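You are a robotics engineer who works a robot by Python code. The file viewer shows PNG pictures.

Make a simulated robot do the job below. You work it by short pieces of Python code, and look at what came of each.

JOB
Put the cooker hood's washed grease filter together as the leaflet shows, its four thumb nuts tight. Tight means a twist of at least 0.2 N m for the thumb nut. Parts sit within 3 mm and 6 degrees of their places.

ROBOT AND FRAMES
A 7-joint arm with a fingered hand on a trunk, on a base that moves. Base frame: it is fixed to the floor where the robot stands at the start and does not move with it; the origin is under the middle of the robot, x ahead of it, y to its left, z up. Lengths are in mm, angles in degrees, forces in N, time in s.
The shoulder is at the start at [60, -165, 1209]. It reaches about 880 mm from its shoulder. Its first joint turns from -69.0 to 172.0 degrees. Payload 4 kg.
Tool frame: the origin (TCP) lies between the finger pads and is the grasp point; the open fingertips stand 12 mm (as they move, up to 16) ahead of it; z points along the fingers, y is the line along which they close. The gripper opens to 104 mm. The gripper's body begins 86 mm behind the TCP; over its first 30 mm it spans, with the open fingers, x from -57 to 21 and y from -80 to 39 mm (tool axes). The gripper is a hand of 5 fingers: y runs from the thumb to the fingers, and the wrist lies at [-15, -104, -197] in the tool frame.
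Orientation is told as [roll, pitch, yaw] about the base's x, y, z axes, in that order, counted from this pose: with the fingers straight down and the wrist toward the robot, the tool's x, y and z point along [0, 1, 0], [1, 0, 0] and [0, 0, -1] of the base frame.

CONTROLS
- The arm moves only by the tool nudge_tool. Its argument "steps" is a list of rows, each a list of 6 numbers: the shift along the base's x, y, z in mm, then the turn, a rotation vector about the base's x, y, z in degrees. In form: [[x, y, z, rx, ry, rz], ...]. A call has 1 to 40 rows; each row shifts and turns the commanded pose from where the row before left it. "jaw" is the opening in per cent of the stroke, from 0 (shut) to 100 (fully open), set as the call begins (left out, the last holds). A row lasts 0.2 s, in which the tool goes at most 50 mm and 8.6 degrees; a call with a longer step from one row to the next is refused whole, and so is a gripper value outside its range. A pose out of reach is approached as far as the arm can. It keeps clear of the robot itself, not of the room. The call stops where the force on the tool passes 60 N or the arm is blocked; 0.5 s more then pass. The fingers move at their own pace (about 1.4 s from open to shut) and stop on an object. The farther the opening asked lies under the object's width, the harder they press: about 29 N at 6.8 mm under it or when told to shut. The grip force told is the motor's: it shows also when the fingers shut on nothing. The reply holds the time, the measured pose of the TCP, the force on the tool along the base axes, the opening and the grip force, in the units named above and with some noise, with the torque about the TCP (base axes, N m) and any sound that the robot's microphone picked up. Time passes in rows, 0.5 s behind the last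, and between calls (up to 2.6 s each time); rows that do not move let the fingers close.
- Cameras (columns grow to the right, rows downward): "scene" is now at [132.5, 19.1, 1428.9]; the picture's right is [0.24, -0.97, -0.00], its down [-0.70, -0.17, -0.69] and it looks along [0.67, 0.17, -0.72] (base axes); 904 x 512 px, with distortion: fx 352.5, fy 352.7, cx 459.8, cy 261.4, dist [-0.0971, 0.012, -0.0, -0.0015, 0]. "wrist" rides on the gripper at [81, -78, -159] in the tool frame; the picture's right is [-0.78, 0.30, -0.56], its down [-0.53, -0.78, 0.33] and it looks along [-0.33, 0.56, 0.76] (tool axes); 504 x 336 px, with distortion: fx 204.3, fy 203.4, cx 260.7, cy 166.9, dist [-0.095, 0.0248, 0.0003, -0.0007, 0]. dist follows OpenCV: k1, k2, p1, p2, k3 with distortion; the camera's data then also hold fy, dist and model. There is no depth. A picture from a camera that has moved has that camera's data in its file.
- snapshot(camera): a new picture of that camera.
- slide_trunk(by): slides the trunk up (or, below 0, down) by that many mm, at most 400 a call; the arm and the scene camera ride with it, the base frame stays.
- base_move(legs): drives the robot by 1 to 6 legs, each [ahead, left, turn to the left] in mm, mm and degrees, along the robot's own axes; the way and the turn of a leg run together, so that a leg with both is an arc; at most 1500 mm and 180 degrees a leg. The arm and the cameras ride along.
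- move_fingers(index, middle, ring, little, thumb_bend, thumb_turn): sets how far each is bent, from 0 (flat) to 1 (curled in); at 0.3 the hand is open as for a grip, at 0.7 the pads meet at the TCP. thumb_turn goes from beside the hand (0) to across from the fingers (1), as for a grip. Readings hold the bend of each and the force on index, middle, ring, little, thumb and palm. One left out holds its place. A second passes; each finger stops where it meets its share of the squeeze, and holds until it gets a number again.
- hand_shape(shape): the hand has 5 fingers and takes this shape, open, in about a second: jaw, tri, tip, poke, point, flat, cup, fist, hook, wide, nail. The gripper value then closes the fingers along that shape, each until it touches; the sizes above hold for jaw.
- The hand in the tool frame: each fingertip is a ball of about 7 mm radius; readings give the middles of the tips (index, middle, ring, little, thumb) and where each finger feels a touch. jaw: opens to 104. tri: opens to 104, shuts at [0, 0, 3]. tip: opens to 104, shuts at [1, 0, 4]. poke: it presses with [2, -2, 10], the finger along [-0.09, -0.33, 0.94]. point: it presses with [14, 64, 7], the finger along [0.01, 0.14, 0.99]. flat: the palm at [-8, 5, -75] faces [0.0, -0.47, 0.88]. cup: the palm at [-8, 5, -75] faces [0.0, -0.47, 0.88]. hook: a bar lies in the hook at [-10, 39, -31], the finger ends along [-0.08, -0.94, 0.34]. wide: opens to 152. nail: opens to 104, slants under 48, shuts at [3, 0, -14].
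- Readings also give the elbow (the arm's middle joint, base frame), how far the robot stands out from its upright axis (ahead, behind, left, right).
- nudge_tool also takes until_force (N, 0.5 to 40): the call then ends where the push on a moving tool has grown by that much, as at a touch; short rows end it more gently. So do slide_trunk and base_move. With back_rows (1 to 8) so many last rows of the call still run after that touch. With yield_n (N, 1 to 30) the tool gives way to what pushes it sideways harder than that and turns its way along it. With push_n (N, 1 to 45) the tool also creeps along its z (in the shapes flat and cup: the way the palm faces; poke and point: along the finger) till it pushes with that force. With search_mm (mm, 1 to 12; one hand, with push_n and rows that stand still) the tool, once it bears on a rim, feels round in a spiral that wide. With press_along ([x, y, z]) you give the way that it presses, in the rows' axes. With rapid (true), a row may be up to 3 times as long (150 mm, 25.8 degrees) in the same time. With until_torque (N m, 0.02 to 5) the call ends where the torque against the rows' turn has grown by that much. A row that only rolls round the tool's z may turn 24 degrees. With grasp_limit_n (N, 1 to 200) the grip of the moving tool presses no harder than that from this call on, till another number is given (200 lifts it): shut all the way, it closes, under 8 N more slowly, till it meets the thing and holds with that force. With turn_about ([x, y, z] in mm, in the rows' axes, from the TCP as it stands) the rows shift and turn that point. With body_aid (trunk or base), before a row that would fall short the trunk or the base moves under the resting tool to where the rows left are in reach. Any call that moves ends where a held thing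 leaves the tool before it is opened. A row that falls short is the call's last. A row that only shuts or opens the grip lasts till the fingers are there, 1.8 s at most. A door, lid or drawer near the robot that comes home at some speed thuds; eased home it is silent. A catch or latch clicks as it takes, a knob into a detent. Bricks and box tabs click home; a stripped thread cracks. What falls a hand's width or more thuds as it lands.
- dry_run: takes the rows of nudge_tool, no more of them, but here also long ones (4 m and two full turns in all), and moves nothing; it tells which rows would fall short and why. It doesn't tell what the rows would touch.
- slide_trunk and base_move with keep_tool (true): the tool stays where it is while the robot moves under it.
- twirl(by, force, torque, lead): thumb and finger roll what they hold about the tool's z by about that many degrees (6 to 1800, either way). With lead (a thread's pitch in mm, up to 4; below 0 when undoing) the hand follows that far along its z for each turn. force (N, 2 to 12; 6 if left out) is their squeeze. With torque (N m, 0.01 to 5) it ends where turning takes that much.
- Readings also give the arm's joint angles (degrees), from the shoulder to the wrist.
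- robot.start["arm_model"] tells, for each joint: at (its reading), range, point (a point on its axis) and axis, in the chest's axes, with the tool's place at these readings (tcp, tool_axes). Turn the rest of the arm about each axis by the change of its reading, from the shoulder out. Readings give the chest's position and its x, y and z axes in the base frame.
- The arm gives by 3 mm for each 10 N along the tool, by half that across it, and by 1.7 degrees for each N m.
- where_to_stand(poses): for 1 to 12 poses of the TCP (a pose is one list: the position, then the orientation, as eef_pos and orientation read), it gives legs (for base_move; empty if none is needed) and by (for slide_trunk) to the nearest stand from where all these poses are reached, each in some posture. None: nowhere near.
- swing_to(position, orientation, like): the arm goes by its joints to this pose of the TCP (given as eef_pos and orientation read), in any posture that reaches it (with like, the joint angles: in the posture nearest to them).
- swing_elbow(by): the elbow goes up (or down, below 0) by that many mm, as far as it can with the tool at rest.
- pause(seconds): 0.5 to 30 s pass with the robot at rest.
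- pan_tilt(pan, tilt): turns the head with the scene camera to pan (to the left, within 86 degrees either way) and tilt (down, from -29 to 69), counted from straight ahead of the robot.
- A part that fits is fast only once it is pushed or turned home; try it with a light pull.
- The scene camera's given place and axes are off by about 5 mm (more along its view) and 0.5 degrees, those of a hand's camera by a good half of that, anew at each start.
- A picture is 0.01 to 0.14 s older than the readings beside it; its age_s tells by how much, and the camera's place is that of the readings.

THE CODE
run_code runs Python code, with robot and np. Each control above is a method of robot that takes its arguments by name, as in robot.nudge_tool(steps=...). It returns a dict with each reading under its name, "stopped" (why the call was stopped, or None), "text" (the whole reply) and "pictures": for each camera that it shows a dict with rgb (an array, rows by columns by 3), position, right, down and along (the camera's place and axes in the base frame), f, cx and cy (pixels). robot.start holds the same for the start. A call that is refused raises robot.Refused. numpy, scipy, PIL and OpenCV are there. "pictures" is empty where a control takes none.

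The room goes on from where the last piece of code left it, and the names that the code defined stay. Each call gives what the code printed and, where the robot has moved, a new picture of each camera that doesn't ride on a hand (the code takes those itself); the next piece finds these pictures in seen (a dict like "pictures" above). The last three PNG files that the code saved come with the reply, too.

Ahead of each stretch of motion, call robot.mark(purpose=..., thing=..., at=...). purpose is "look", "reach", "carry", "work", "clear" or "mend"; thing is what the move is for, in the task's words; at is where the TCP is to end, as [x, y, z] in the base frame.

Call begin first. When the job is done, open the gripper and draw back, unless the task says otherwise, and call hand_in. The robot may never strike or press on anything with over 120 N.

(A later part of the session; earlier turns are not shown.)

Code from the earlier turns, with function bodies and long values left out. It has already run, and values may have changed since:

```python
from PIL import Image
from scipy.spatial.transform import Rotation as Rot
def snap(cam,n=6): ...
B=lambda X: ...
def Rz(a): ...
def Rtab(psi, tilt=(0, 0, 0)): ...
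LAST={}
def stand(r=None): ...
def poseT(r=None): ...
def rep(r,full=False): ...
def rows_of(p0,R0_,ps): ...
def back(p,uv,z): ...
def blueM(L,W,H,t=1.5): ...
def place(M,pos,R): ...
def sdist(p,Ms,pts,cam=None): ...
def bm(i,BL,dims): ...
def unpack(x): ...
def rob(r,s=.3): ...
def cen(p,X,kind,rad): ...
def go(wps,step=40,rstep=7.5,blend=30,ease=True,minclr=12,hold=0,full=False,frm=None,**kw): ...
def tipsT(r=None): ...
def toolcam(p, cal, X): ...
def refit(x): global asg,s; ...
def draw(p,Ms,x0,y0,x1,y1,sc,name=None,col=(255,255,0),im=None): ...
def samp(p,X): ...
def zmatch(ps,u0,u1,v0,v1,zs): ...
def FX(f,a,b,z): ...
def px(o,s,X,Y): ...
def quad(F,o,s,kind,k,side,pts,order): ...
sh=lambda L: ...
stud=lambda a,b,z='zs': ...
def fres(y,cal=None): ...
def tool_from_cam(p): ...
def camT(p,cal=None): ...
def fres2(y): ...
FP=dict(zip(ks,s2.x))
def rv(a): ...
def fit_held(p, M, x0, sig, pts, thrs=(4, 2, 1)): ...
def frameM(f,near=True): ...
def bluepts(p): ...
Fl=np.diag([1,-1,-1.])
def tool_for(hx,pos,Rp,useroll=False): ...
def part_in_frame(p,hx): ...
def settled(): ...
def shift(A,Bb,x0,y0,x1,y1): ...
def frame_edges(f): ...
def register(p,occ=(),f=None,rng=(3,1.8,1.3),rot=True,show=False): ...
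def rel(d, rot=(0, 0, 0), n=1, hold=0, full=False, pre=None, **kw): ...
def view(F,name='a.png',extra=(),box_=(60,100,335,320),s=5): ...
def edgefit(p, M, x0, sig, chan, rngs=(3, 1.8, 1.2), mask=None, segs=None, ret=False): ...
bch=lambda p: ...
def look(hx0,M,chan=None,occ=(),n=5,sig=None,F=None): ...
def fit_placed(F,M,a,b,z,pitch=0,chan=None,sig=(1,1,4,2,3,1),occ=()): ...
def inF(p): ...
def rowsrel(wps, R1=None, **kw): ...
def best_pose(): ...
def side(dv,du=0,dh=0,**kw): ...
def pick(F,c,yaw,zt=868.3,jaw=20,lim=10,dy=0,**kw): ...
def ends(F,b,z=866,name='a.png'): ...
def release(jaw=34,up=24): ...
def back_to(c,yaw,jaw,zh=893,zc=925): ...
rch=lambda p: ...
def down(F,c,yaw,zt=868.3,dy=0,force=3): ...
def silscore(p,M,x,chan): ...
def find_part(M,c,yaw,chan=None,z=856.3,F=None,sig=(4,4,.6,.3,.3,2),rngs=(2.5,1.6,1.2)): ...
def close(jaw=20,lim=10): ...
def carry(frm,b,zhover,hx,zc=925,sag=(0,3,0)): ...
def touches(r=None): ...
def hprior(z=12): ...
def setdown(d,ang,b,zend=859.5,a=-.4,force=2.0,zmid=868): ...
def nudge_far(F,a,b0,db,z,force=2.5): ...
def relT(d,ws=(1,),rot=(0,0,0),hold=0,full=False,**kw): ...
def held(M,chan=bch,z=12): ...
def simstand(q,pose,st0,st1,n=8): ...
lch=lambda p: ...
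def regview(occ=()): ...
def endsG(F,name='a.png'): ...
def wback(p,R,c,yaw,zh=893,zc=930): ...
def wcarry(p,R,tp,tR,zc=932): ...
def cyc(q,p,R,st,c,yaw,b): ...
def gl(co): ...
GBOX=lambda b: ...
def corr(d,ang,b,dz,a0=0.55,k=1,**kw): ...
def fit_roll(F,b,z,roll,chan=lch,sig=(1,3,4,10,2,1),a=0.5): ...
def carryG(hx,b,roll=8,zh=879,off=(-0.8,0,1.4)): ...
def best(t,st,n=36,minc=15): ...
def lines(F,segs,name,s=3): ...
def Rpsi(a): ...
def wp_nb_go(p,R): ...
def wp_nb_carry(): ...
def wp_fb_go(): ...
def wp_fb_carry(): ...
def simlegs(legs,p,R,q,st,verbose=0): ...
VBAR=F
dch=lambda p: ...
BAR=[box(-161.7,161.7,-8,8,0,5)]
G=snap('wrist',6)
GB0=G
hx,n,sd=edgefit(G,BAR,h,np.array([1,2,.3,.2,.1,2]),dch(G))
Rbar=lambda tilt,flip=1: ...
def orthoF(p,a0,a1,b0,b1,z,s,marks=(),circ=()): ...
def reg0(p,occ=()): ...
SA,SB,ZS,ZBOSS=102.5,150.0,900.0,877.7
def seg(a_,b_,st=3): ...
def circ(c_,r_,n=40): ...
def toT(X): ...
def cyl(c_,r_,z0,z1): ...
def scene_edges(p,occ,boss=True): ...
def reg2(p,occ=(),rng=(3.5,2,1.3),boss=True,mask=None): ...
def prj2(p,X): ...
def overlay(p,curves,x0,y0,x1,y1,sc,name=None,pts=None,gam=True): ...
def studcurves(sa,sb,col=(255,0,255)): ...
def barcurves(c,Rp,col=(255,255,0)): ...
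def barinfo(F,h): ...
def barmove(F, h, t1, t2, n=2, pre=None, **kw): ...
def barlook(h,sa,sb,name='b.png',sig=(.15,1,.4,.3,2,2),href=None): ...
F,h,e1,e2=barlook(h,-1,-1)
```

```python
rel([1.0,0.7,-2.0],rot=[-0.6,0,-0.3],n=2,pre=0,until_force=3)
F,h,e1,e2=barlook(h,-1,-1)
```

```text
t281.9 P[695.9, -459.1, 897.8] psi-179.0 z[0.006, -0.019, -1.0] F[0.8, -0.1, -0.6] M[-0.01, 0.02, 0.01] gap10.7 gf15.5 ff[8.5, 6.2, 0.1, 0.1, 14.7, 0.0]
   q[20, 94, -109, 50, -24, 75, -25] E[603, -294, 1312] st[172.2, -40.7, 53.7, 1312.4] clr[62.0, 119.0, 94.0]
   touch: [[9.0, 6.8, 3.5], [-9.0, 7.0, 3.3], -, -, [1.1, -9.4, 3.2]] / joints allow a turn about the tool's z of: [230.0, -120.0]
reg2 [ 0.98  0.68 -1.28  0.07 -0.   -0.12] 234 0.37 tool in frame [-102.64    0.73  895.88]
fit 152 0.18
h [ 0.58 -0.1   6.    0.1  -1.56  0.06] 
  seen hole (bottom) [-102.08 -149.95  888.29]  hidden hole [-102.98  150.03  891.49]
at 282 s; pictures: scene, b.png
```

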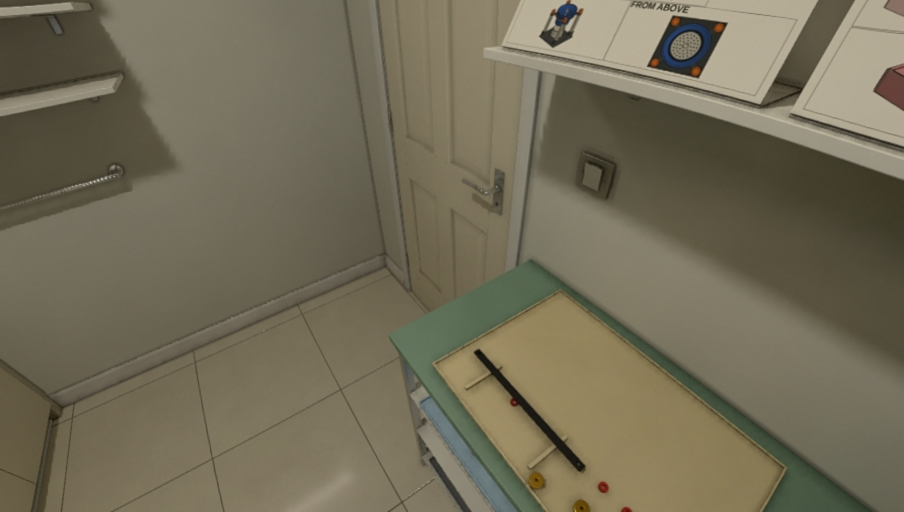

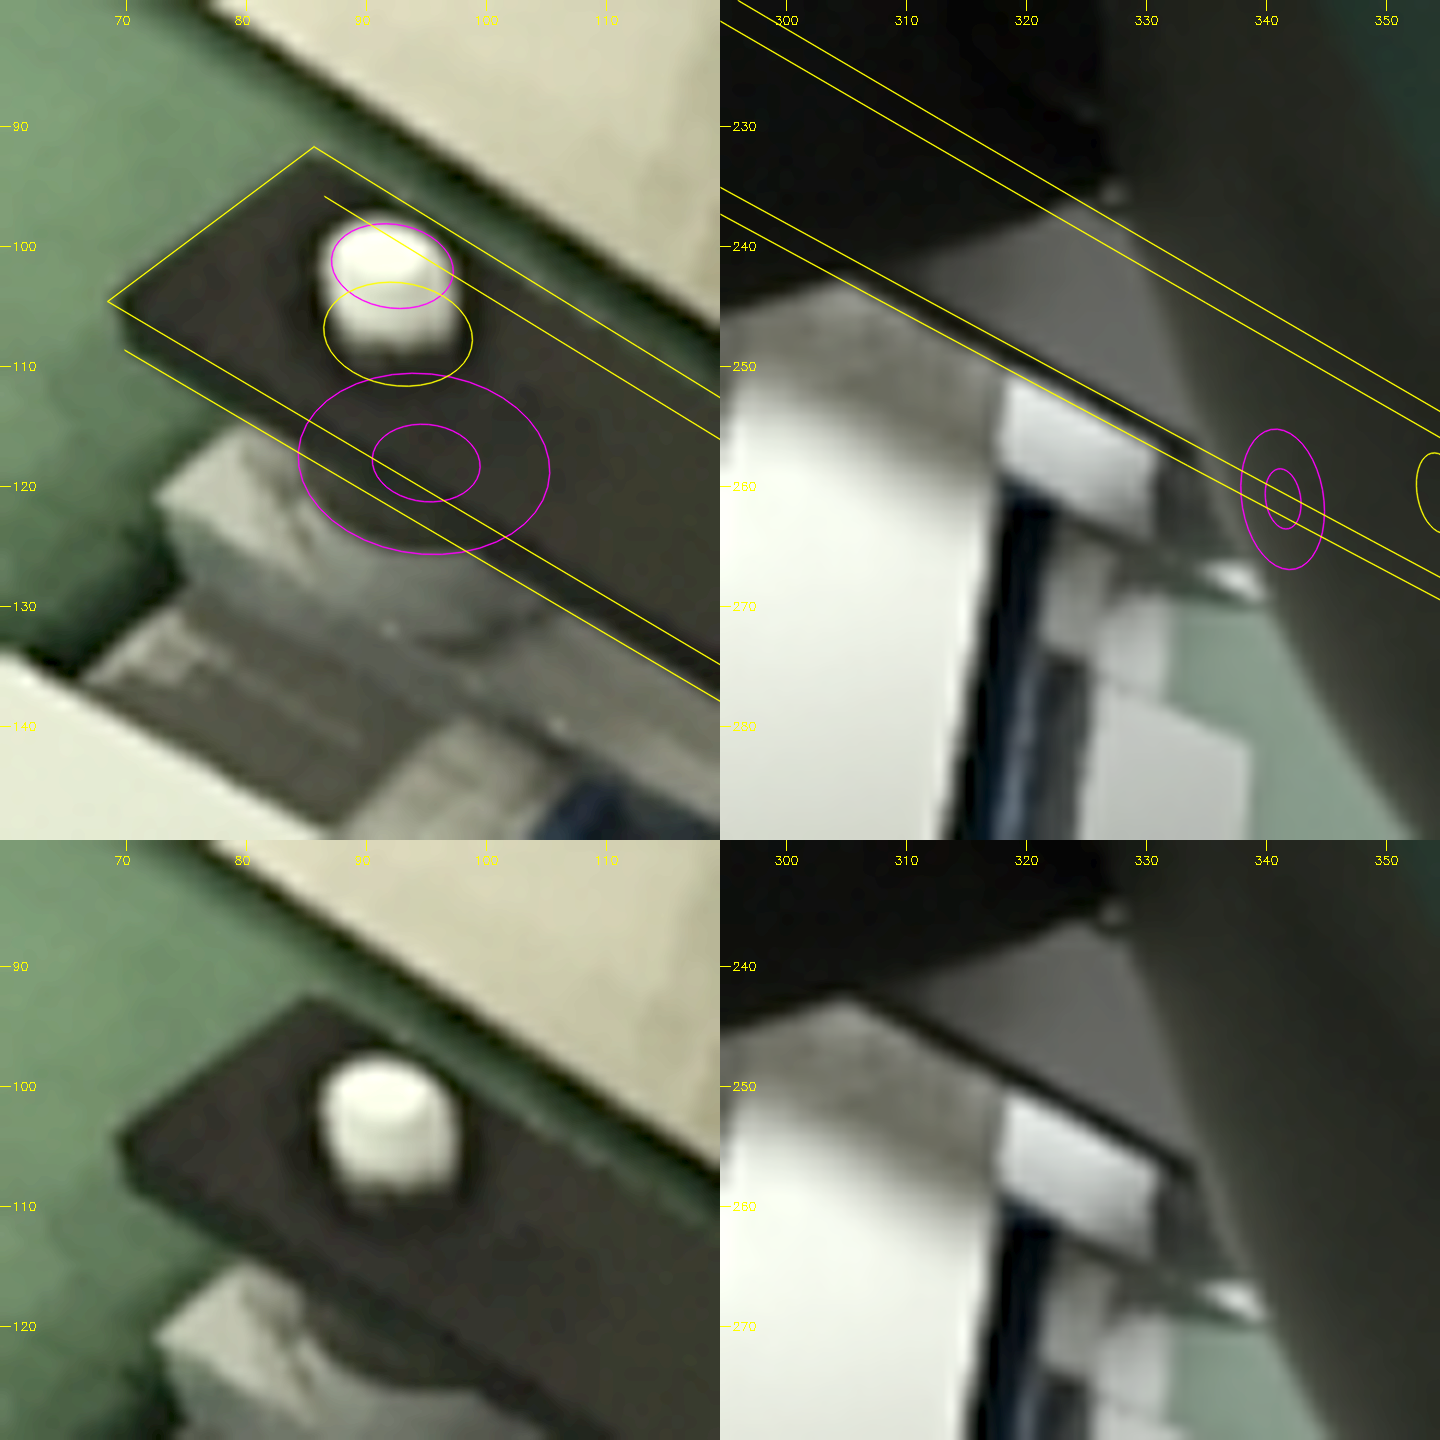

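```python
rel([0,0,-7],rot=[-0.4,0,0],n=3,until_force=3)
robot.mark(purpose='clear',thing='first black bar',at=B(poseT()[0]+[0,0,40]).tolist())
rep(robot.nudge_tool(steps=[[0]*6,[0,0,.5,0,0,0]],jaw=26))
relT([4,10,42],ws=(.15,.3,.35,.2))
F=snap('wrist',6);NB=place(BAR,toT([-SA,0,ZBOSS]),Rbar(0));reg2(F,NB,boss=False)
overlay(F,studcurves(-1,1)+studcurves(-1,-1)+barcurves(toT([-SA,0,ZBOSS]),Rbar(0)),20,70,370,336,4,'a.png')
a=overlay(F,[],55,95,115,155,12);b=overlay(F,[],295,230,355,290,12);Image.fromarray(np.hstack([a,b])).save('b.png')
```

```text
t283.3 P[695.2, -459.6, 891.5] psi-178.9 z[0.0, -0.024, -1.0] F[-0.8, -0.1, 1.0] M[-0.03, -0.02, -0.02] gap10.6 gf15.9 ff[8.7, 6.3, 0.0, 0.1, 16.6, 0.1]
   q[19, 93, -109, 48, -24, 75, -25] E[608, -287, 1306] st[171.9, -40.5, 53.7, 1312.4] clr[66.0, 118.0, 99.0]
   STOP stopped in row 3: the force on the tool changed by as much as was asked; the commanded pose now lies on the row's line, as far along as the tool got
   touch: [[8.5, 6.8, 4.4], [-8.4, 6.5, 2.2], -, -, [1.3, -9.7, 3.8]] / joints allow a turn about the tool's z of: [230.0, -120.0] / stopped in row 3: the force on the tool changed by as much as was asked; the commanded pose now lies on the row's line, as far along as the tool got
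t285.0 P[695.2, -459.7, 891.6] psi-178.8 z[0.001, -0.024, -1.0] F[0.9, 0.1, 1.3] M[-0.01, -0.02, 0.01] gap31.1 gf0.1 ff[0.1, 0.0, 0.0, 0.0, 0.8, 0.0]
   q[19, 93, -109, 48, -24, 75, -25] E[608, -287, 1306] st[172.0, -40.4, 53.8, 1312.4] clr[66.0, 118.0, 99.0]
   touch: [-, -, -, -, [4.0, -28.6, 11.6]] / joints allow a turn about the tool's z of: [230.0, -120.0]
t286.3 P[699.7, -449.5, 934.2] psi-178.8 z[-0.001, -0.024, -1.0] F[0.7, -0.5, -0.6] M[-0.01, 0.01, 0.0] gap28.6 gf0.1 ff[0.0, 0.0, 0.0, 0.0, 0.1, 0.0]
   q[20, 100, -103, 56, -31, 77, -21] E[596, -298, 1349] st[172.0, -40.4, 53.8, 1312.4] clr[47.0, 114.0, 79.0]
   joints allow a turn about the tool's z of: [230.0, -130.0]
reg2 [ 0.39 -0.1  -0.96  0.08  0.   -0.19] 248 0.38 tool in frame [-98.18  10.4  933.25]
at 286 s; pictures: scene, a.png, b.png
```

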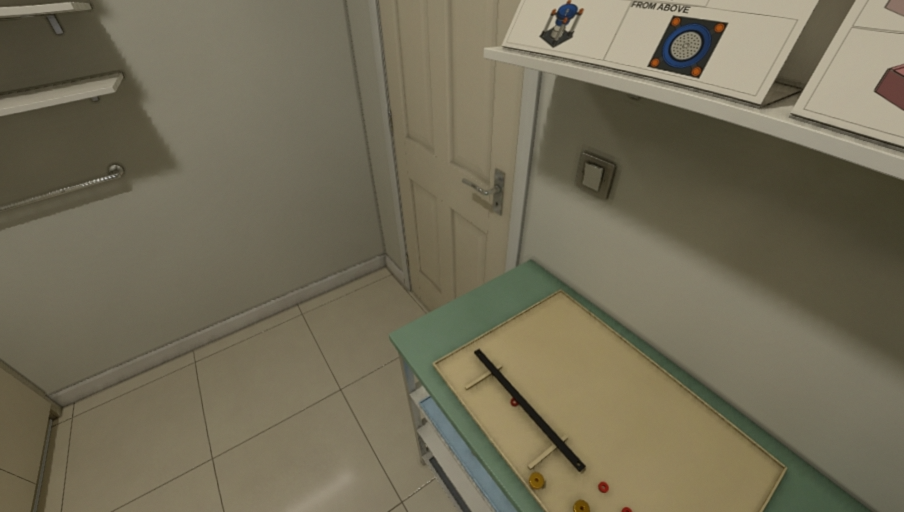

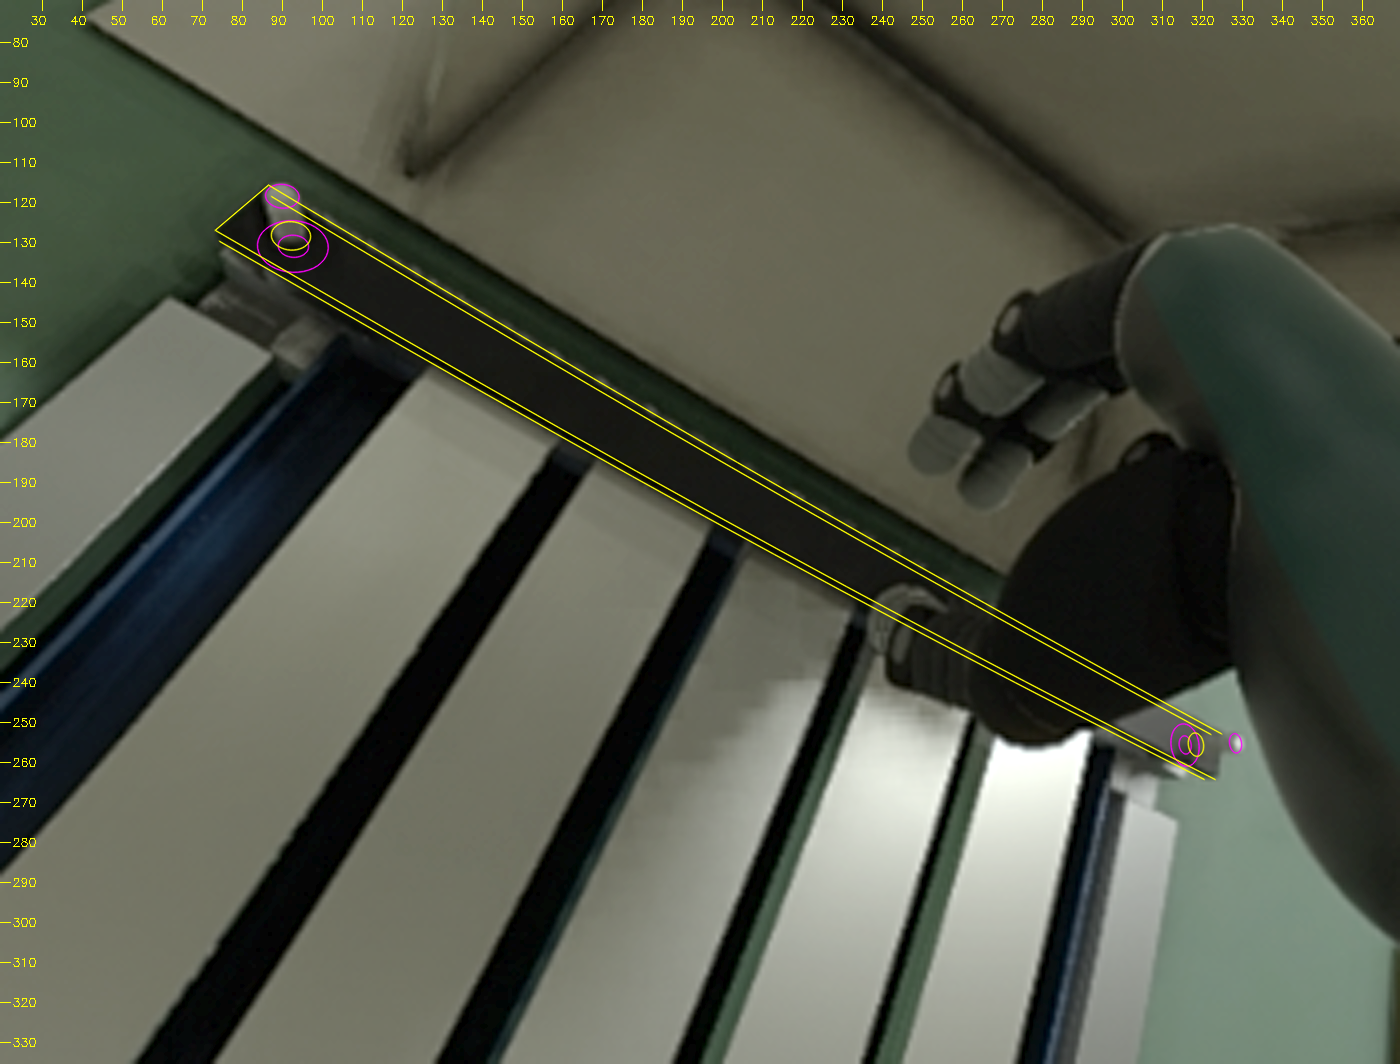

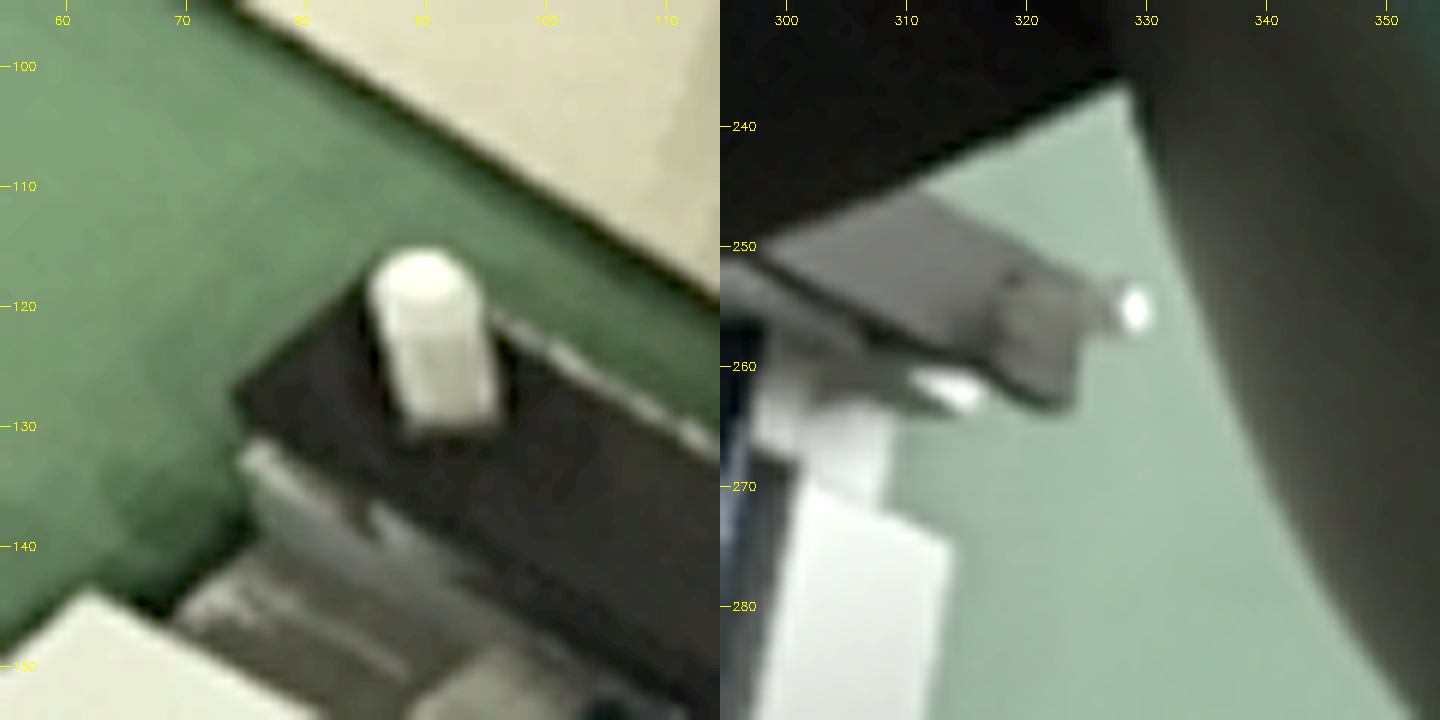

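```python
print('W4',back(VBAR,[(233.3,252.5)],859).round(1),back(GB0,[(250,251.5)],859).round(1))
p,R=best_pose();qn=np.array(LAST['joint angles'])
w=[([735,-370,945],Rtab(-155)),([735,-190,945],Rtab(-95)),([680,40,940],Rtab(-45)),([576,245,918],Rtab(-3)),([568,284,895],Rtab(-.9))]
simlegs([w,[([568,285,868.3],Rtab(-.9))],wp_fb_carry()],p,R,qn,stand(),1)
```

```text
W4 [[558.  300.4 859. ]] [[558.1 300.2 859. ]]
       [705.0, -439.0, 936.0] -175 [21, 101, -99, 58, -36, 77, -20] [51.0, 110.0, 78.0, 38.0] True
       [716.0, -414.0, 939.0] -168 [21, 102, -93, 64, -45, 76, -18] [54.0, 103.0, 74.0, 39.0] True
       [726.0, -390.0, 942.0] -161 [21, 103, -87, 68, -53, 77, -16] [57.0, 98.0, 73.0, 38.0] True
       [735.0, -366.0, 945.0] -154 [21, 104, -82, 73, -60, 77, -16] [60.0, 97.0, 71.0, 38.0] True
       [735.0, -344.0, 945.0] -146 [21, 105, -79, 79, -66, 76, -14] [58.0, 93.0, 70.0, 39.0] True
       [735.0, -322.0, 945.0] -139 [21, 105, -76, 84, -72, 76, -13] [57.0, 91.0, 69.0, 39.0] True
       [735.0, -300.0, 945.0] -132 [21, 105, -73, 89, -78, 77, -12] [56.0, 91.0, 69.0, 38.0] True
       [735.0, -278.0, 945.0] -124 [20, 104, -70, 93, -84, 78, -12] [57.0, 92.0, 68.0, 37.0] True
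       [735.0, -256.0, 945.0] -117 [20, 104, -68, 97, -89, 79, -12] [59.0, 95.0, 68.0, 36.0] True
       [735.0, -234.0, 945.0] -110 [20, 103, -65, 101, -95, 81, -12] [64.0, 100.0, 68.0, 34.0] True
       [735.0, -212.0, 945.0] -102 [20, 101, -63, 104, -100, 82, -13] [72.0, 107.0, 68.0, 33.0] True
       [734.0, -189.0, 945.0] -95 [21, 100, -61, 107, -105, 85, -15] [83.0, 116.0, 70.0, 30.0] True
       [727.0, -157.0, 944.0] -88 [21, 97, -59, 111, -110, 88, -15] [100.0, 133.0, 76.0, 27.0] True
       [719.0, -124.0, 944.0] -81 [22, 93, -56, 114, -115, 93, -17] [121.0, 152.0, 87.0, 22.0] True
       [711.0, -90.0, 943.0] -73 [23, 88, -55, 116, -120, 98, -19] [114.0, 172.0, 103.0, 17.0] True
       [703.0, -56.0, 942.0] -66 [24, 83, -54, 118, -125, 102, -22] [100.0, 193.0, 123.0, 13.0] True
       [695.0, -23.0, 941.0] -59 [26, 78, -54, 119, -130, 106, -27] [78.0, 214.0, 144.0, 9.0] True
       [687.0, 11.0, 941.0] -51 [29, 73, -54, 120, -135, 109, -32] [62.0, 235.0, 165.0, 6.0] True
       [677.0, 44.0, 939.0] -44 [31, 68, -56, 120, -139, 111, -37] [57.0, 242.0, 184.0, 4.0] True
       [661.0, 77.0, 936.0] -37 [33, 63, -58, 120, -143, 113, -41] [62.0, 257.0, 201.0, 2.0] True
       [644.0, 110.0, 932.0] -31 [36, 58, -61, 120, -147, 114, -45] [76.0, 272.0, 214.0, 1.0] True
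       [628.0, 143.0, 929.0] -24 [38, 53, -64, 119, -151, 114, -49] [97.0, 276.0, 225.0, 1.0] True
       [611.0, 176.0, 925.0] -17 [41, 48, -67, 117, -153, 114, -53] [121.0, 280.0, 234.0, 1.0] True
       [594.0, 209.0, 922.0] -10 [43, 44, -69, 115, -156, 112, -58] [146.0, 284.0, 240.0, 3.0] True
       [578.0, 241.0, 917.0] -4 [45, 40, -72, 112, -158, 110, -62] [171.0, 290.0, 245.0, 5.0] True
       [570.0, 273.0, 901.0] -1 [46, 35, -74, 106, -159, 107, -64] [196.0, 301.0, 254.0, 5.0] True
       [568.0, 284.0, 895.0] -1 [46, 33, -74, 103, -160, 106, -64] [204.0, 305.0, 257.0, 4.0] True
    [46, 33, -74, 103, -160, 106, -64] [51.0, 91.0, 68.0, 1.0] True maxdq 9 end marg 4
       [568.0, 285.0, 868.0] -1 [45, 32, -75, 100, -161, 103, -64] [204.0, 311.0, 265.0, 3.0] True
    [45, 32, -75, 100, -161, 103, -64] [204.0, 311.0, 265.0, 3.0] True maxdq 3 end marg 3
       [570.0, 285.0, 885.0] -1 [46, 33, -75, 102, -160, 105, -64] [204.0, 307.0, 260.0, 4.0] True
       [586.0, 268.0, 909.0] -1 [47, 37, -73, 107, -158, 106, -65] [187.0, 293.0, 246.0, 6.0] True
       [607.0, 243.0, 926.0] -1 [47, 43, -71, 111, -156, 106, -67] [161.0, 279.0, 232.0, 8.0] True
       [630.0, 216.0, 930.0] -1 [46, 49, -70, 114, -155, 102, -68] [132.0, 270.0, 218.0, 9.0] True
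       [654.0, 187.0, 930.0] -1 [44, 56, -69, 116, -154, 98, -69] [105.0, 262.0, 203.0, 10.0] True
       [678.0, 159.0, 931.0] -1 [43, 62, -69, 117, -153, 93, -71] [86.0, 238.0, 188.0, 11.0] True
       [701.0, 130.0, 931.0] 0 [41, 68, -68, 117, -152, 87, -72] [77.0, 215.0, 169.0, 12.0] True
       [725.0, 102.0, 931.0] 0 [40, 73, -68, 117, -151, 81, -73] [79.0, 191.0, 150.0, 13.0] True
       [749.0, 74.0, 931.0] 0 [38, 79, -68, 116, -150, 75, -75] [90.0, 167.0, 132.0, 14.0] True
       [772.0, 45.0, 931.0] 0 [37, 83, -68, 114, -149, 68, -77] [106.0, 143.0, 116.0, 15.0] True
       [796.0, 17.0, 931.0] 0 [36, 87, -69, 111, -147, 62, -78] [111.0, 120.0, 104.0, 17.0] True
       [820.0, -12.0, 932.0] 1 [35, 91, -69, 107, -146, 55, -81] [113.0, 96.0, 95.0, 18.0] True
       [843.0, -40.0, 932.0] 1 [34, 93, -70, 103, -143, 49, -84] [112.0, 72.0, 89.0, 21.0] True
       [861.0, -71.0, 932.0] 1 [33, 96, -71, 100, -142, 42, -86] [110.0, 54.0, 84.0, 22.0] True
       [865.0, -108.0, 932.0] 1 [32, 99, -74, 99, -142, 36, -85] [103.0, 50.0, 79.0, 22.0] True
       [869.0, -145.0, 932.0] 1 [30, 102, -77, 97, -142, 29, -84] [96.0, 46.0, 77.0, 22.0] True
       [873.0, -181.0, 932.0] 1 [29, 104, -81, 94, -143, 23, -83] [87.0, 42.0, 77.0, 21.0] True
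       [877.0, -218.0, 932.0] 1 [29, 106, -84, 91, -145, 17, -81] [82.0, 38.0, 78.0, 19.0] True
       [881.0, -255.0, 932.0] 1 [29, 107, -89, 87, -146, 10, -79] [82.0, 34.0, 80.0, 18.0] True
       [885.0, -292.0, 932.0] 1 [31, 107, -94, 82, -148, 4, -78] [83.0, 30.0, 83.0, 16.0] True
       [889.0, -329.0, 932.0] 1 [34, 106, -100, 76, -149, -2, -77] [84.0, 27.0, 86.0, 15.0] True
       [893.0, -365.0, 932.0] 1 [37, 105, -106, 69, -148, -8, -78] [85.0, 23.0, 90.0, 16.0] True
       [897.0, -402.0, 932.0] 1 [40, 103, -114, 61, -145, -15, -78] [85.0, 19.0, 92.0, 19.0] True
       [900.0, -437.0, 926.0] 1 [45, 99, -126, 51, -138, -24, -80] [81.0, 15.0, 98.0, 21.0] True
       [902.0, -457.0, 901.0] 1 [37, 88, -141, 39, -112, -35, -86] [65.0, 13.0, 114.0, 6.0] True
       [902.0, -457.0, 888.0] 1 [33, 85, -144, 36, -104, -37, -86] [55.0, 13.0, 127.0, 3.0] True
    [33, 85, -144, 36, -104, -37, -86] [55.0, 13.0, 77.0, 3.0] True maxdq 26 end marg 3
at 286 s; pictures: none, as the robot has not moved
```

```python
robot.mark(purpose='reach',thing='second black bar',at=B([568,285,868.3]).tolist())
go(w,step=40,blend=16,frm=(p,R),jaw=26)
F=snap('wrist',6);F['off']=np.zeros(3);t,R=tool_from_cam(F);print(t)
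h0=np.r_[R.T@(np.array([568,285,862.3])-t),np.degrees(Rot.from_matrix(R.T@Rz(89.14)@Fl).as_rotvec())]
h,n,sd=edgefit(F,BAR,h0,np.array([3,3,1,.3,.3,1]),dch(F),rngs=(4,2.5,1.5,1.2));print(h0.round(2),h.round(2),n,sd)
c=t+R@h[:3];Rp=R@rv(h[3:])@Fl;yaw=np.degrees(np.arctan2(Rp[1,0],Rp[0,0]));print(c,yaw)
draw(F,place(BAR,c,Rp),20,40,400,336,4,'a.png');VBAR2=F
```

```text
t292.5 P[567.4, 285.4, 895.6] psi-1.5 z[-0.004, -0.002, -1.0] F[-0.4, -0.8, -0.2] M[0.01, -0.02, -0.02] gap28.6 gf0.1 ff[0.0, 0.0, 0.1, 0.1, 0.1, 0.0]
   q[66, 35, -98, 105, -144, 99, -48] E[635, 21, 1187] st[171.4, -34.6, 53.7, 1311.5] clr[246.0, 271.0, 189.0]
   joints allow a turn about the tool's z of: [260.0, -100.0]
[568.55320362 285.88745203 894.17189723]
[-0.95 -0.37 31.87 -0.29 -0.09 -0.62] [ 0.55  1.77 32.93 -0.25 -0.18 -0.64] 299 0.14
[570.17587281 286.44816906 861.22997564] 89.16205828500624
at 293 s; pictures: scene, a.png
```

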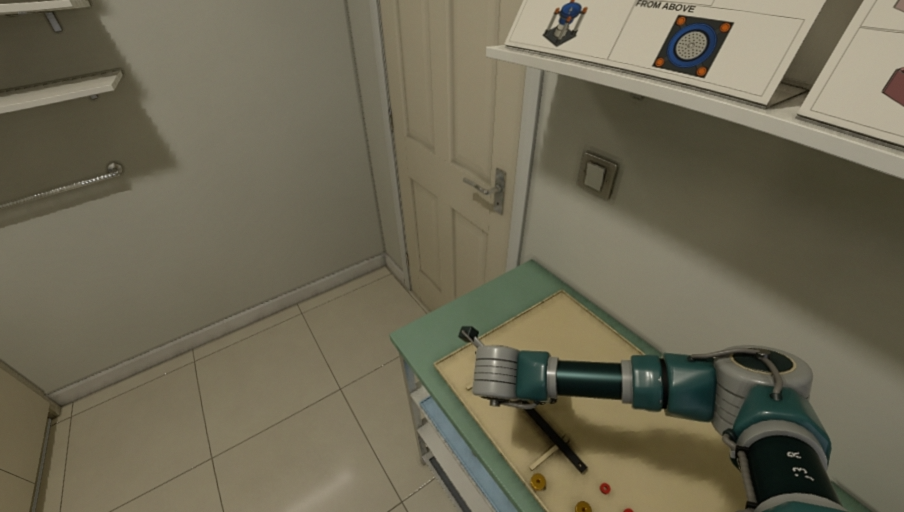

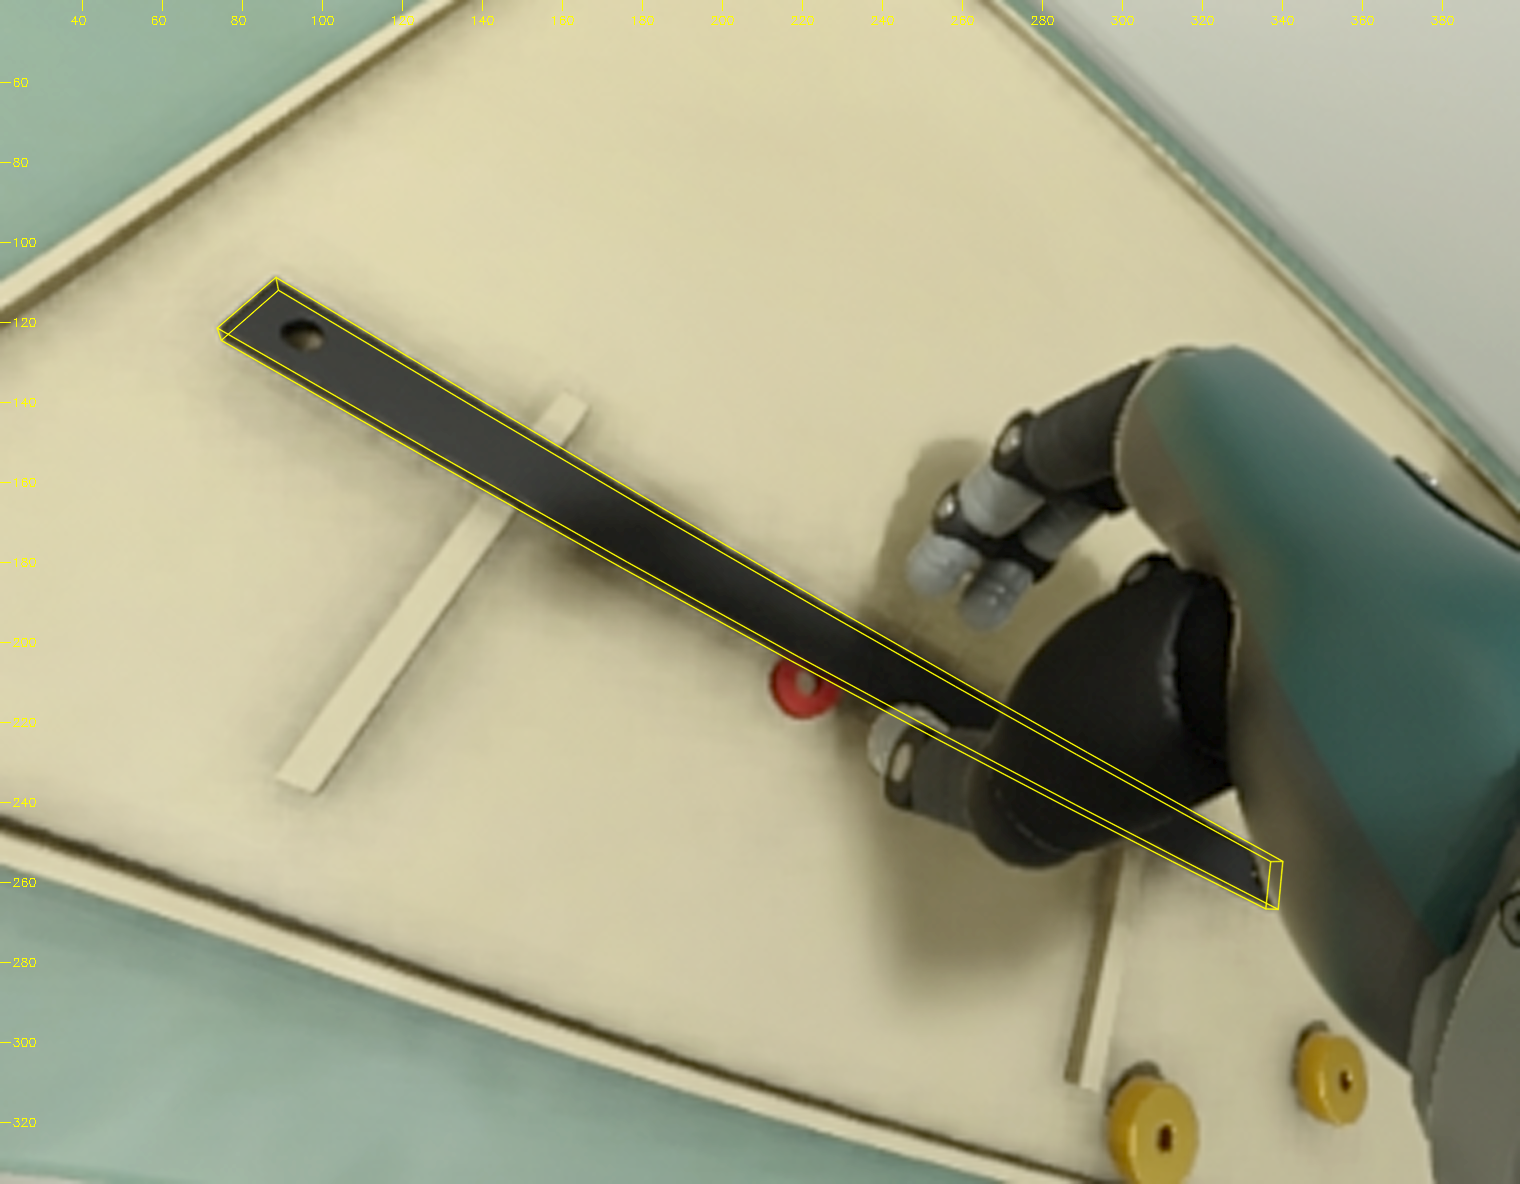

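```python
Rg=Rtab(yaw-90-.3);tg=c+[0.3,-.7,5.9]
ps=[(tg+[0,0,z_],Rg) for z_ in (17,8,3.5,1.5,0)]
rep(robot.nudge_tool(steps=rows_of(t,R,ps),until_force=1.5),True)
F=snap('wrist',5);F['off']=np.zeros(3);t,R=tool_from_cam(F)
h0=np.r_[R.T@(c-t),np.degrees(Rot.from_matrix(R.T@Rz(yaw)@Fl).as_rotvec())]
h,n,sd=edgefit(F,BAR,h0,np.array([3,3,3,.3,.2,1]),dch(F));print(h0.round(2),h.round(2),n,sd)
assert 4.6<h[2]<7
close(0,16)
G=snap('wrist',6);G['off']=np.zeros(3);t,R=tool_from_cam(G)
hx,n,sd=edgefit(G,BAR,h,np.array([1,2,.3,.2,.1,2]),dch(G),rngs=(4,2.5,1.5,1.2));print(hx.round(2),n,sd)
draw(G,place(BAR,t+R@hx[:3],R@rv(hx[3:])@Fl),50,70,360,290,5,'a.png')
```

```text
t294.1 P[569.3, 284.1, 867.9] psi-0.9 z[-0.002, -0.007, -1.0] F[0.9, -1.1, -0.5] M[0.02, 0.03, -0.02] gap28.6 gf0.1 ff[0.0, 0.0, 0.0, 0.0, 0.0, 0.1]
   q[64, 34, -100, 101, -146, 96, -48] E[631, 22, 1174] st[171.4, -34.5, 53.8, 1311.5] clr[245.0, 277.0, 200.0]
   joints allow a turn about the tool's z of: [280.0, -110.0]
   tips[[8.1, 20.5, 4.0], [-7.5, 20.2, 3.1], [-25.1, -6.6, -54.7], [-35.9, -8.9, -61.7], [-0.1, -21.6, 3.3]] bend[0.6, 0.6, 0.95, 0.96, 0.59, 1.0]
[ 1.93  0.64  7.28 -0.05  0.21 -0.13] [ 1.64  0.31  7.58 -0.05  0.19 -0.08] 266 0.14
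Traceback (most recent call last):
  File "code169", line 8, in <module>
    assert 4.6<h[2]<7
           ^^^^^^^^^^
AssertionError
at 294 s; pictures: scene
```

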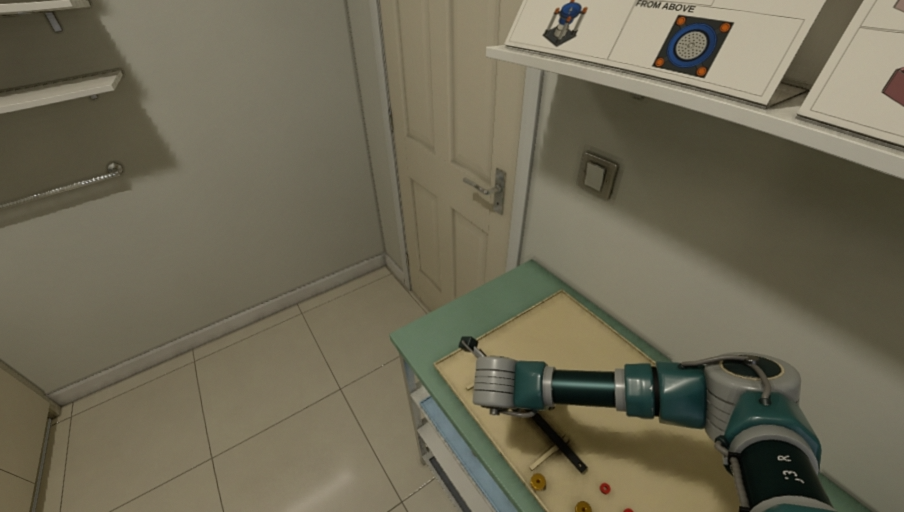

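```python
relT([0,.8,-1.5],until_force=1.5)
close(0,16)
G=snap('wrist',6);G['off']=np.zeros(3);t,R=tool_from_cam(G)
hx,n,sd=edgefit(G,BAR,h+[-.8,0,-1.4,0,0,0],np.array([1.5,2,1,.2,.1,2]),dch(G),rngs=(4,2.5,1.5,1.2));print(hx.round(2),n,sd)
draw(G,place(BAR,t+R@hx[:3],R@rv(hx[3:])@Fl),50,70,360,290,5,'a.png')
```

```text
t294.8 P[568.7, 285.2, 867.7] psi-1.0 z[-0.0, -0.005, -1.0] F[-0.3, -0.2, 0.3] M[0.02, -0.0, -0.02] gap28.6 gf0.1 ff[0.0, 0.1, 0.0, 0.1, 0.0, 0.0]
   q[64, 34, -100, 101, -146, 96, -48] E[631, 22, 1174] st[171.4, -34.6, 53.8, 1311.5] clr[245.0, 277.0, 201.0]
   joints allow a turn about the tool's z of: [280.0, -110.0]
t296.3 P[568.5, 285.2, 867.6] psi-1.0 z[-0.0, -0.005, -1.0] F[0.4, -0.0, -0.4] M[-0.01, 0.0, 0.03] gap12.3 gf15.8 ff[6.5, 7.2, 0.1, 0.0, 13.8, 0.0]
   q[64, 34, -100, 101, -146, 96, -48] E[631, 22, 1174] st[171.3, -34.5, 53.8, 1311.5] clr[246.0, 277.0, 201.0]
   mean force: [0.08, 0.06, 0.44] / touch: [[8.8, 7.2, 2.8], [-8.6, 6.9, 3.3], -, -, [-0.2, -8.8, 2.5]] / joints allow a turn about the tool's z of: [280.0, -110.0]
[ 1.37 -0.07  6.4  -0.05  0.19  0.25] 258 0.16
at 296 s; pictures: scene, a.png
```

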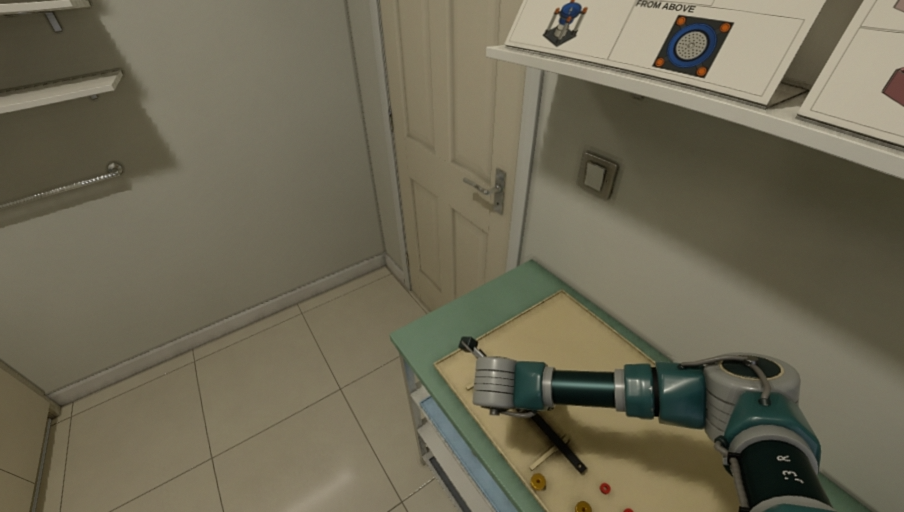

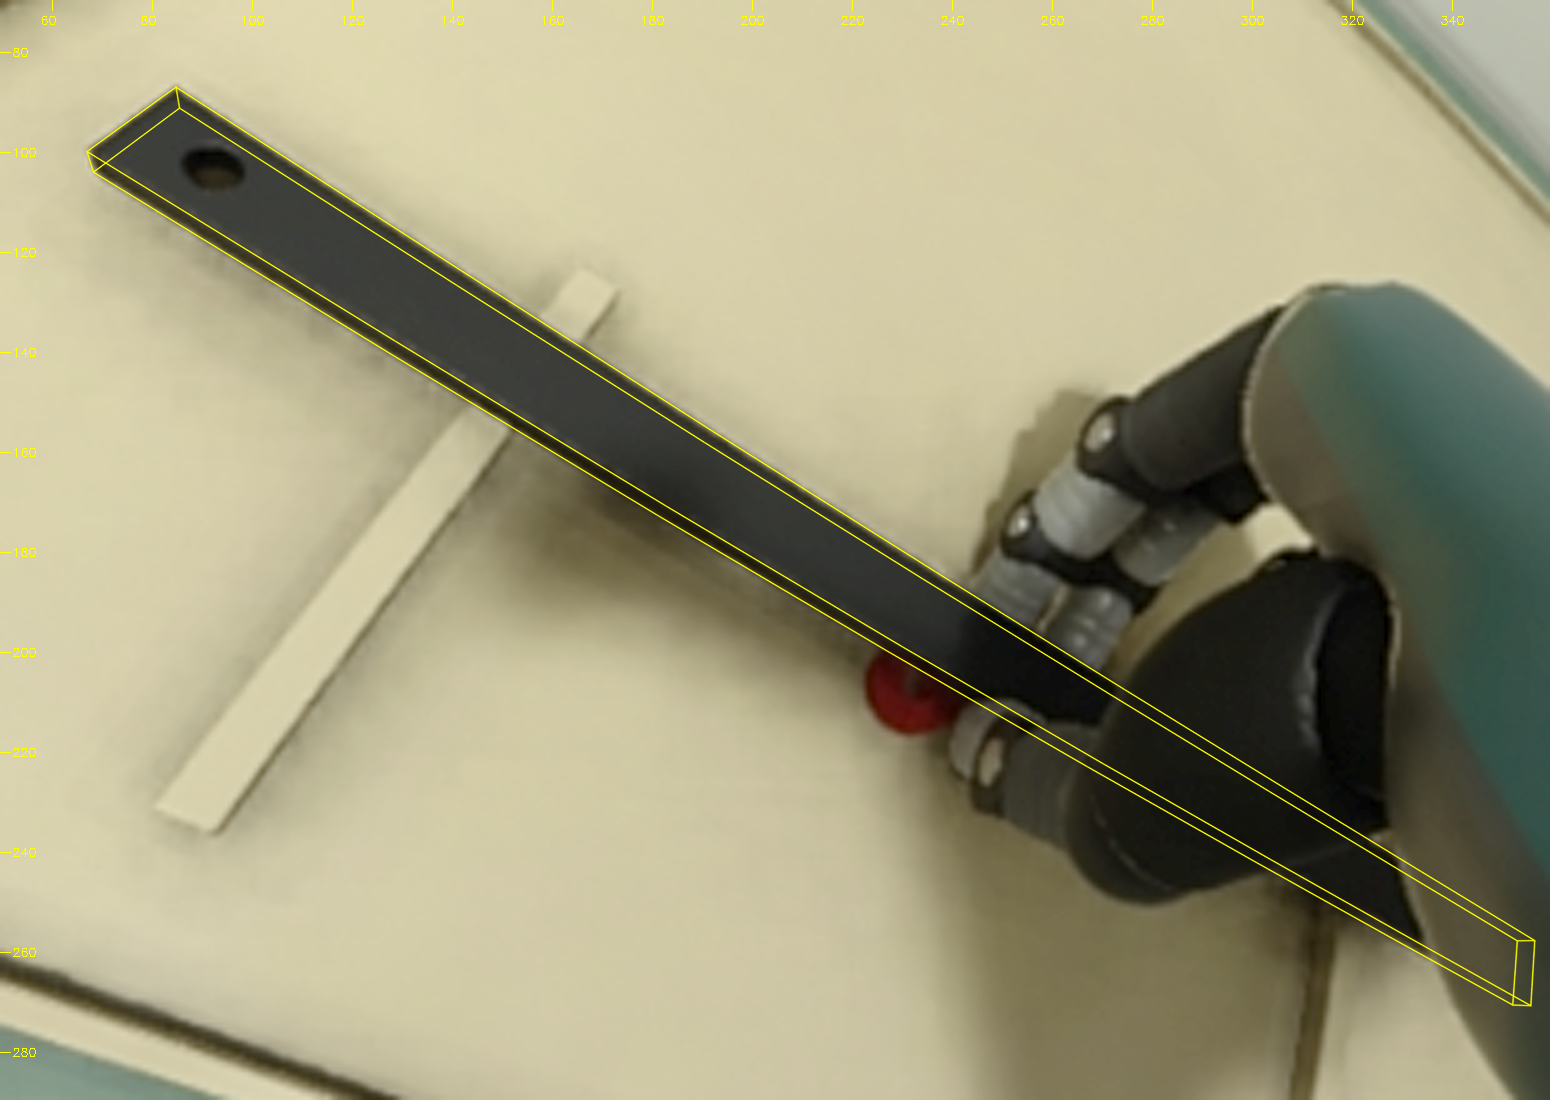

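```python
p,R=best_pose();qn=np.array(LAST['joint angles']);st0=stand()
for dv,dz in ((0,0),(-40,0),(-80,0),(-80,40),(-120,40)):
    st=(st0[0],st0[1]+dv,st0[2],st0[3]+dz);print(np.round(st))
    simlegs([wp_fb_carry()[2:]],p+[0,dv,60],R,qn,st)
ST=dict(NL=toT([-SA,SB,903]),NR=toT([-SA,-SB,903]),FL=toT([SA,SB,903]),FR=toT([SA,-SB,903]))
for v,z in ((-130,1310),(-170,1310),(-210,1310),(-210,1350),(-260,1330)):
    print('stand',v,z)
    for k,pss in (('NL',(-100,-130,-160)),('NR',(-120,-150,-180)),('FL',(-45,-20,10)),('FR',(-45,-20,10))):
        row=[]
        for a_ in pss:
            o=[x for x in best((ST[k],Rtab(a_)),(172,v,53.8,z)) if x[1][2]<0]
            row.append(f"{a_}: "+(f"{o[0][0]:.0f} {o[0][1].round().astype(int).tolist()} {np.round(o[0][2]).astype(int).tolist()}" if o else '-'))
        print('  ',k,' | '.join(row))
```

```text
[ 171.  -34.   54. 1312.]
    [-5, 85, -97, 34, -116, -35, -82] [50.0, 13.0, 63.0, 15.0] True maxdq 34 end marg 32
[ 171.  -74.   54. 1312.]
    [-3, 92, -90, 48, -117, -26, -90] [65.0, 13.0, 62.0, 15.0] True maxdq 36 end marg 46
[ 171. -114.   54. 1312.]
    [36, 96, -114, 57, -127, -15, -92] [41.0, 13.0, 95.0, 14.0] False maxdq 67 end marg 33
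[ 171. -114.   54. 1352.]
    [42, 88, -130, 50, -111, -20, -99] [72.0, 13.0, 68.0, 15.0] True maxdq 13 end marg 17
[ 171. -154.   54. 1352.]
    [57, 92, -134, 58, -111, -11, -108] [74.0, 13.0, 68.0, 13.0] True maxdq 17 end marg 13
stand -130 1310
   NL -100: 18 [-4, 102, -51, 109, -102, 71, -6] [35, 149, 54] | -130: 22 [31, 98, -77, 98, -86, 80, 3] [44, 130, 83] | -160: 25 [1, 99, -54, 88, -61, 74, 12] [50, 129, 64]
   NR -120: 24 [-36, 103, -72, 71, -35, 34, -62] [49, 118, 50] | -150: 25 [-12, 95, -88, 52, -28, 62, -50] [51, 109, 88] | -180: 17 [-5, 79, -114, 19, 6, 90, -41] [39, 59, 169]
   FL -45: 25 [-27, 99, -26, 82, 59, -47, 121] [96, 20, 59] | -20: 25 [13, 99, -67, 85, 45, -31, 108] [83, 14, 72] | 10: 25 [8, 101, -70, 80, 8, -4, 124] [86, 8, 66]
   FR -45: 15 [-39, 89, -51, 37, -17, 16, -157] [71, 15, 119] | -20: 25 [-4, 84, -105, 28, -122, -28, -54] [52, 10, 143] | 10: -
stand -170 1310
   NL -100: 18 [-30, 104, -25, 109, -98, 71, -2] [37, 149, 38] | -130: 22 [71, 94, -111, 98, -89, 87, 8] [44, 130, 101] | -160: 25 [-25, 101, -28, 89, -58, 72, 15] [50, 129, 52]
   NR -120: 24 [0, 105, -90, 78, -63, 42, -42] [49, 118, 58] | -150: 25 [-30, 100, -69, 61, -28, 58, -45] [51, 109, 64] | -180: 5 [124, 117, -137, 41, -98, 104, -16] [11, 58, 215]
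   FL -45: 24 [-42, 95, -3, 83, 56, -55, 119] [90, 20, 75] | -20: 25 [-14, 99, -39, 87, 45, -35, 112] [87, 14, 59] | 10: 25 [-11, 102, -51, 83, 15, -9, 120] [90, 8, 53]
   FR -45: 25 [-29, 95, -61, 49, -38, 11, -133] [87, 15, 87] | -20: 25 [-39, 92, -60, 45, -120, -19, -65] [73, 10, 99] | 10: -
stand -210 1310
   NL -100: 16 [-45, 101, -3, 108, -99, 79, 0] [33, 149, 54] | -130: 20 [-23, 85, -9, 98, -92, 95, 12] [42, 130, 126] | -160: 25 [-39, 97, -7, 90, -63, 78, 23] [50, 129, 68]
   NR -120: 24 [10, 106, -91, 84, -74, 48, -32] [48, 118, 64] | -150: 25 [-16, 102, -73, 69, -39, 58, -34] [51, 109, 55] | -180: 25 [-4, 95, -86, 52, -21, 75, -24] [65, 59, 86]
   FL -45: 25 [80, 86, -118, 83, 52, -64, 118] [84, 19, 95] | -20: 25 [-20, 95, -25, 88, 45, -43, 108] [81, 14, 75] | 10: 25 [-6, 99, -47, 85, 37, -16, 94] [87, 8, 64]
   FR -45: 25 [-36, 99, -53, 58, 112, -9, 79] [96, 15, 65] | -20: 25 [-9, 97, -81, 55, -120, -10, -72] [81, 10, 79] | 10: 25 [10, 89, -109, 39, -118, -39, -90] [69, 4, 115]
stand -210 1350
   NL -100: 13 [50, 85, -94, 103, -108, 85, -1] [26, 149, 77] | -130: 22 [47, 85, -89, 93, -89, 84, 11] [44, 130, 79] | -160: 25 [17, 85, -57, 85, -73, 82, 24] [50, 129, 88]
   NR -120: 24 [13, 100, -94, 79, -76, 47, -30] [49, 118, 57] | -150: 25 [-33, 96, -57, 63, -39, 58, -34] [51, 109, 52] | -180: 25 [14, 88, -104, 45, -21, 76, -24] [65, 59, 87]
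   FL -45: 25 [47, 82, -87, 78, 50, -61, 119] [88, 19, 85] | -20: 25 [-11, 85, -29, 83, 39, -46, 103] [73, 14, 94] | 10: 25 [-37, 94, -18, 80, 29, -15, 101] [90, 8, 54]
   FR -45: 3 [137, 120, -144, 52, 44, -46, 63] [15, 16, 211] | -20: 5 [134, 122, -139, 49, -114, 33, -159] [11, 10, 218] | 10: 25 [9, 80, -118, 28, -109, -42, -88] [62, 4, 128]
stand -260 1330
   NL -100: 15 [87, 79, -129, 104, -101, 86, 3] [29, 149, 70] | -130: 22 [41, 81, -75, 94, -90, 92, 16] [44, 130, 108] | -160: 25 [73, 83, -112, 87, -68, 82, 29] [50, 129, 82]
   NR -120: 24 [18, 104, -90, 88, -83, 55, -22] [48, 118, 64] | -150: 25 [20, 100, -92, 74, -59, 65, -19] [51, 109, 68] | -180: 25 [-37, 98, -53, 60, -20, 70, -19] [65, 59, 58]
   FL -45: 25 [74, 78, -113, 80, 53, -65, 122] [92, 19, 83] | -20: 25 [61, 85, -100, 85, 42, -51, 106] [78, 14, 87] | 10: 25 [-39, 87, 0, 84, 43, -29, 76] [72, 8, 100]
   FR -45: 25 [-35, 99, -45, 64, 78, -17, 109] [101, 15, 52] | -20: 25 [-37, 99, -53, 63, -75, -7, -114] [91, 10, 53] | 10: 25 [-19, 93, -71, 50, -118, -29, -98] [81, 4, 83]
at 296 s; pictures: none, as the robot has not moved
```

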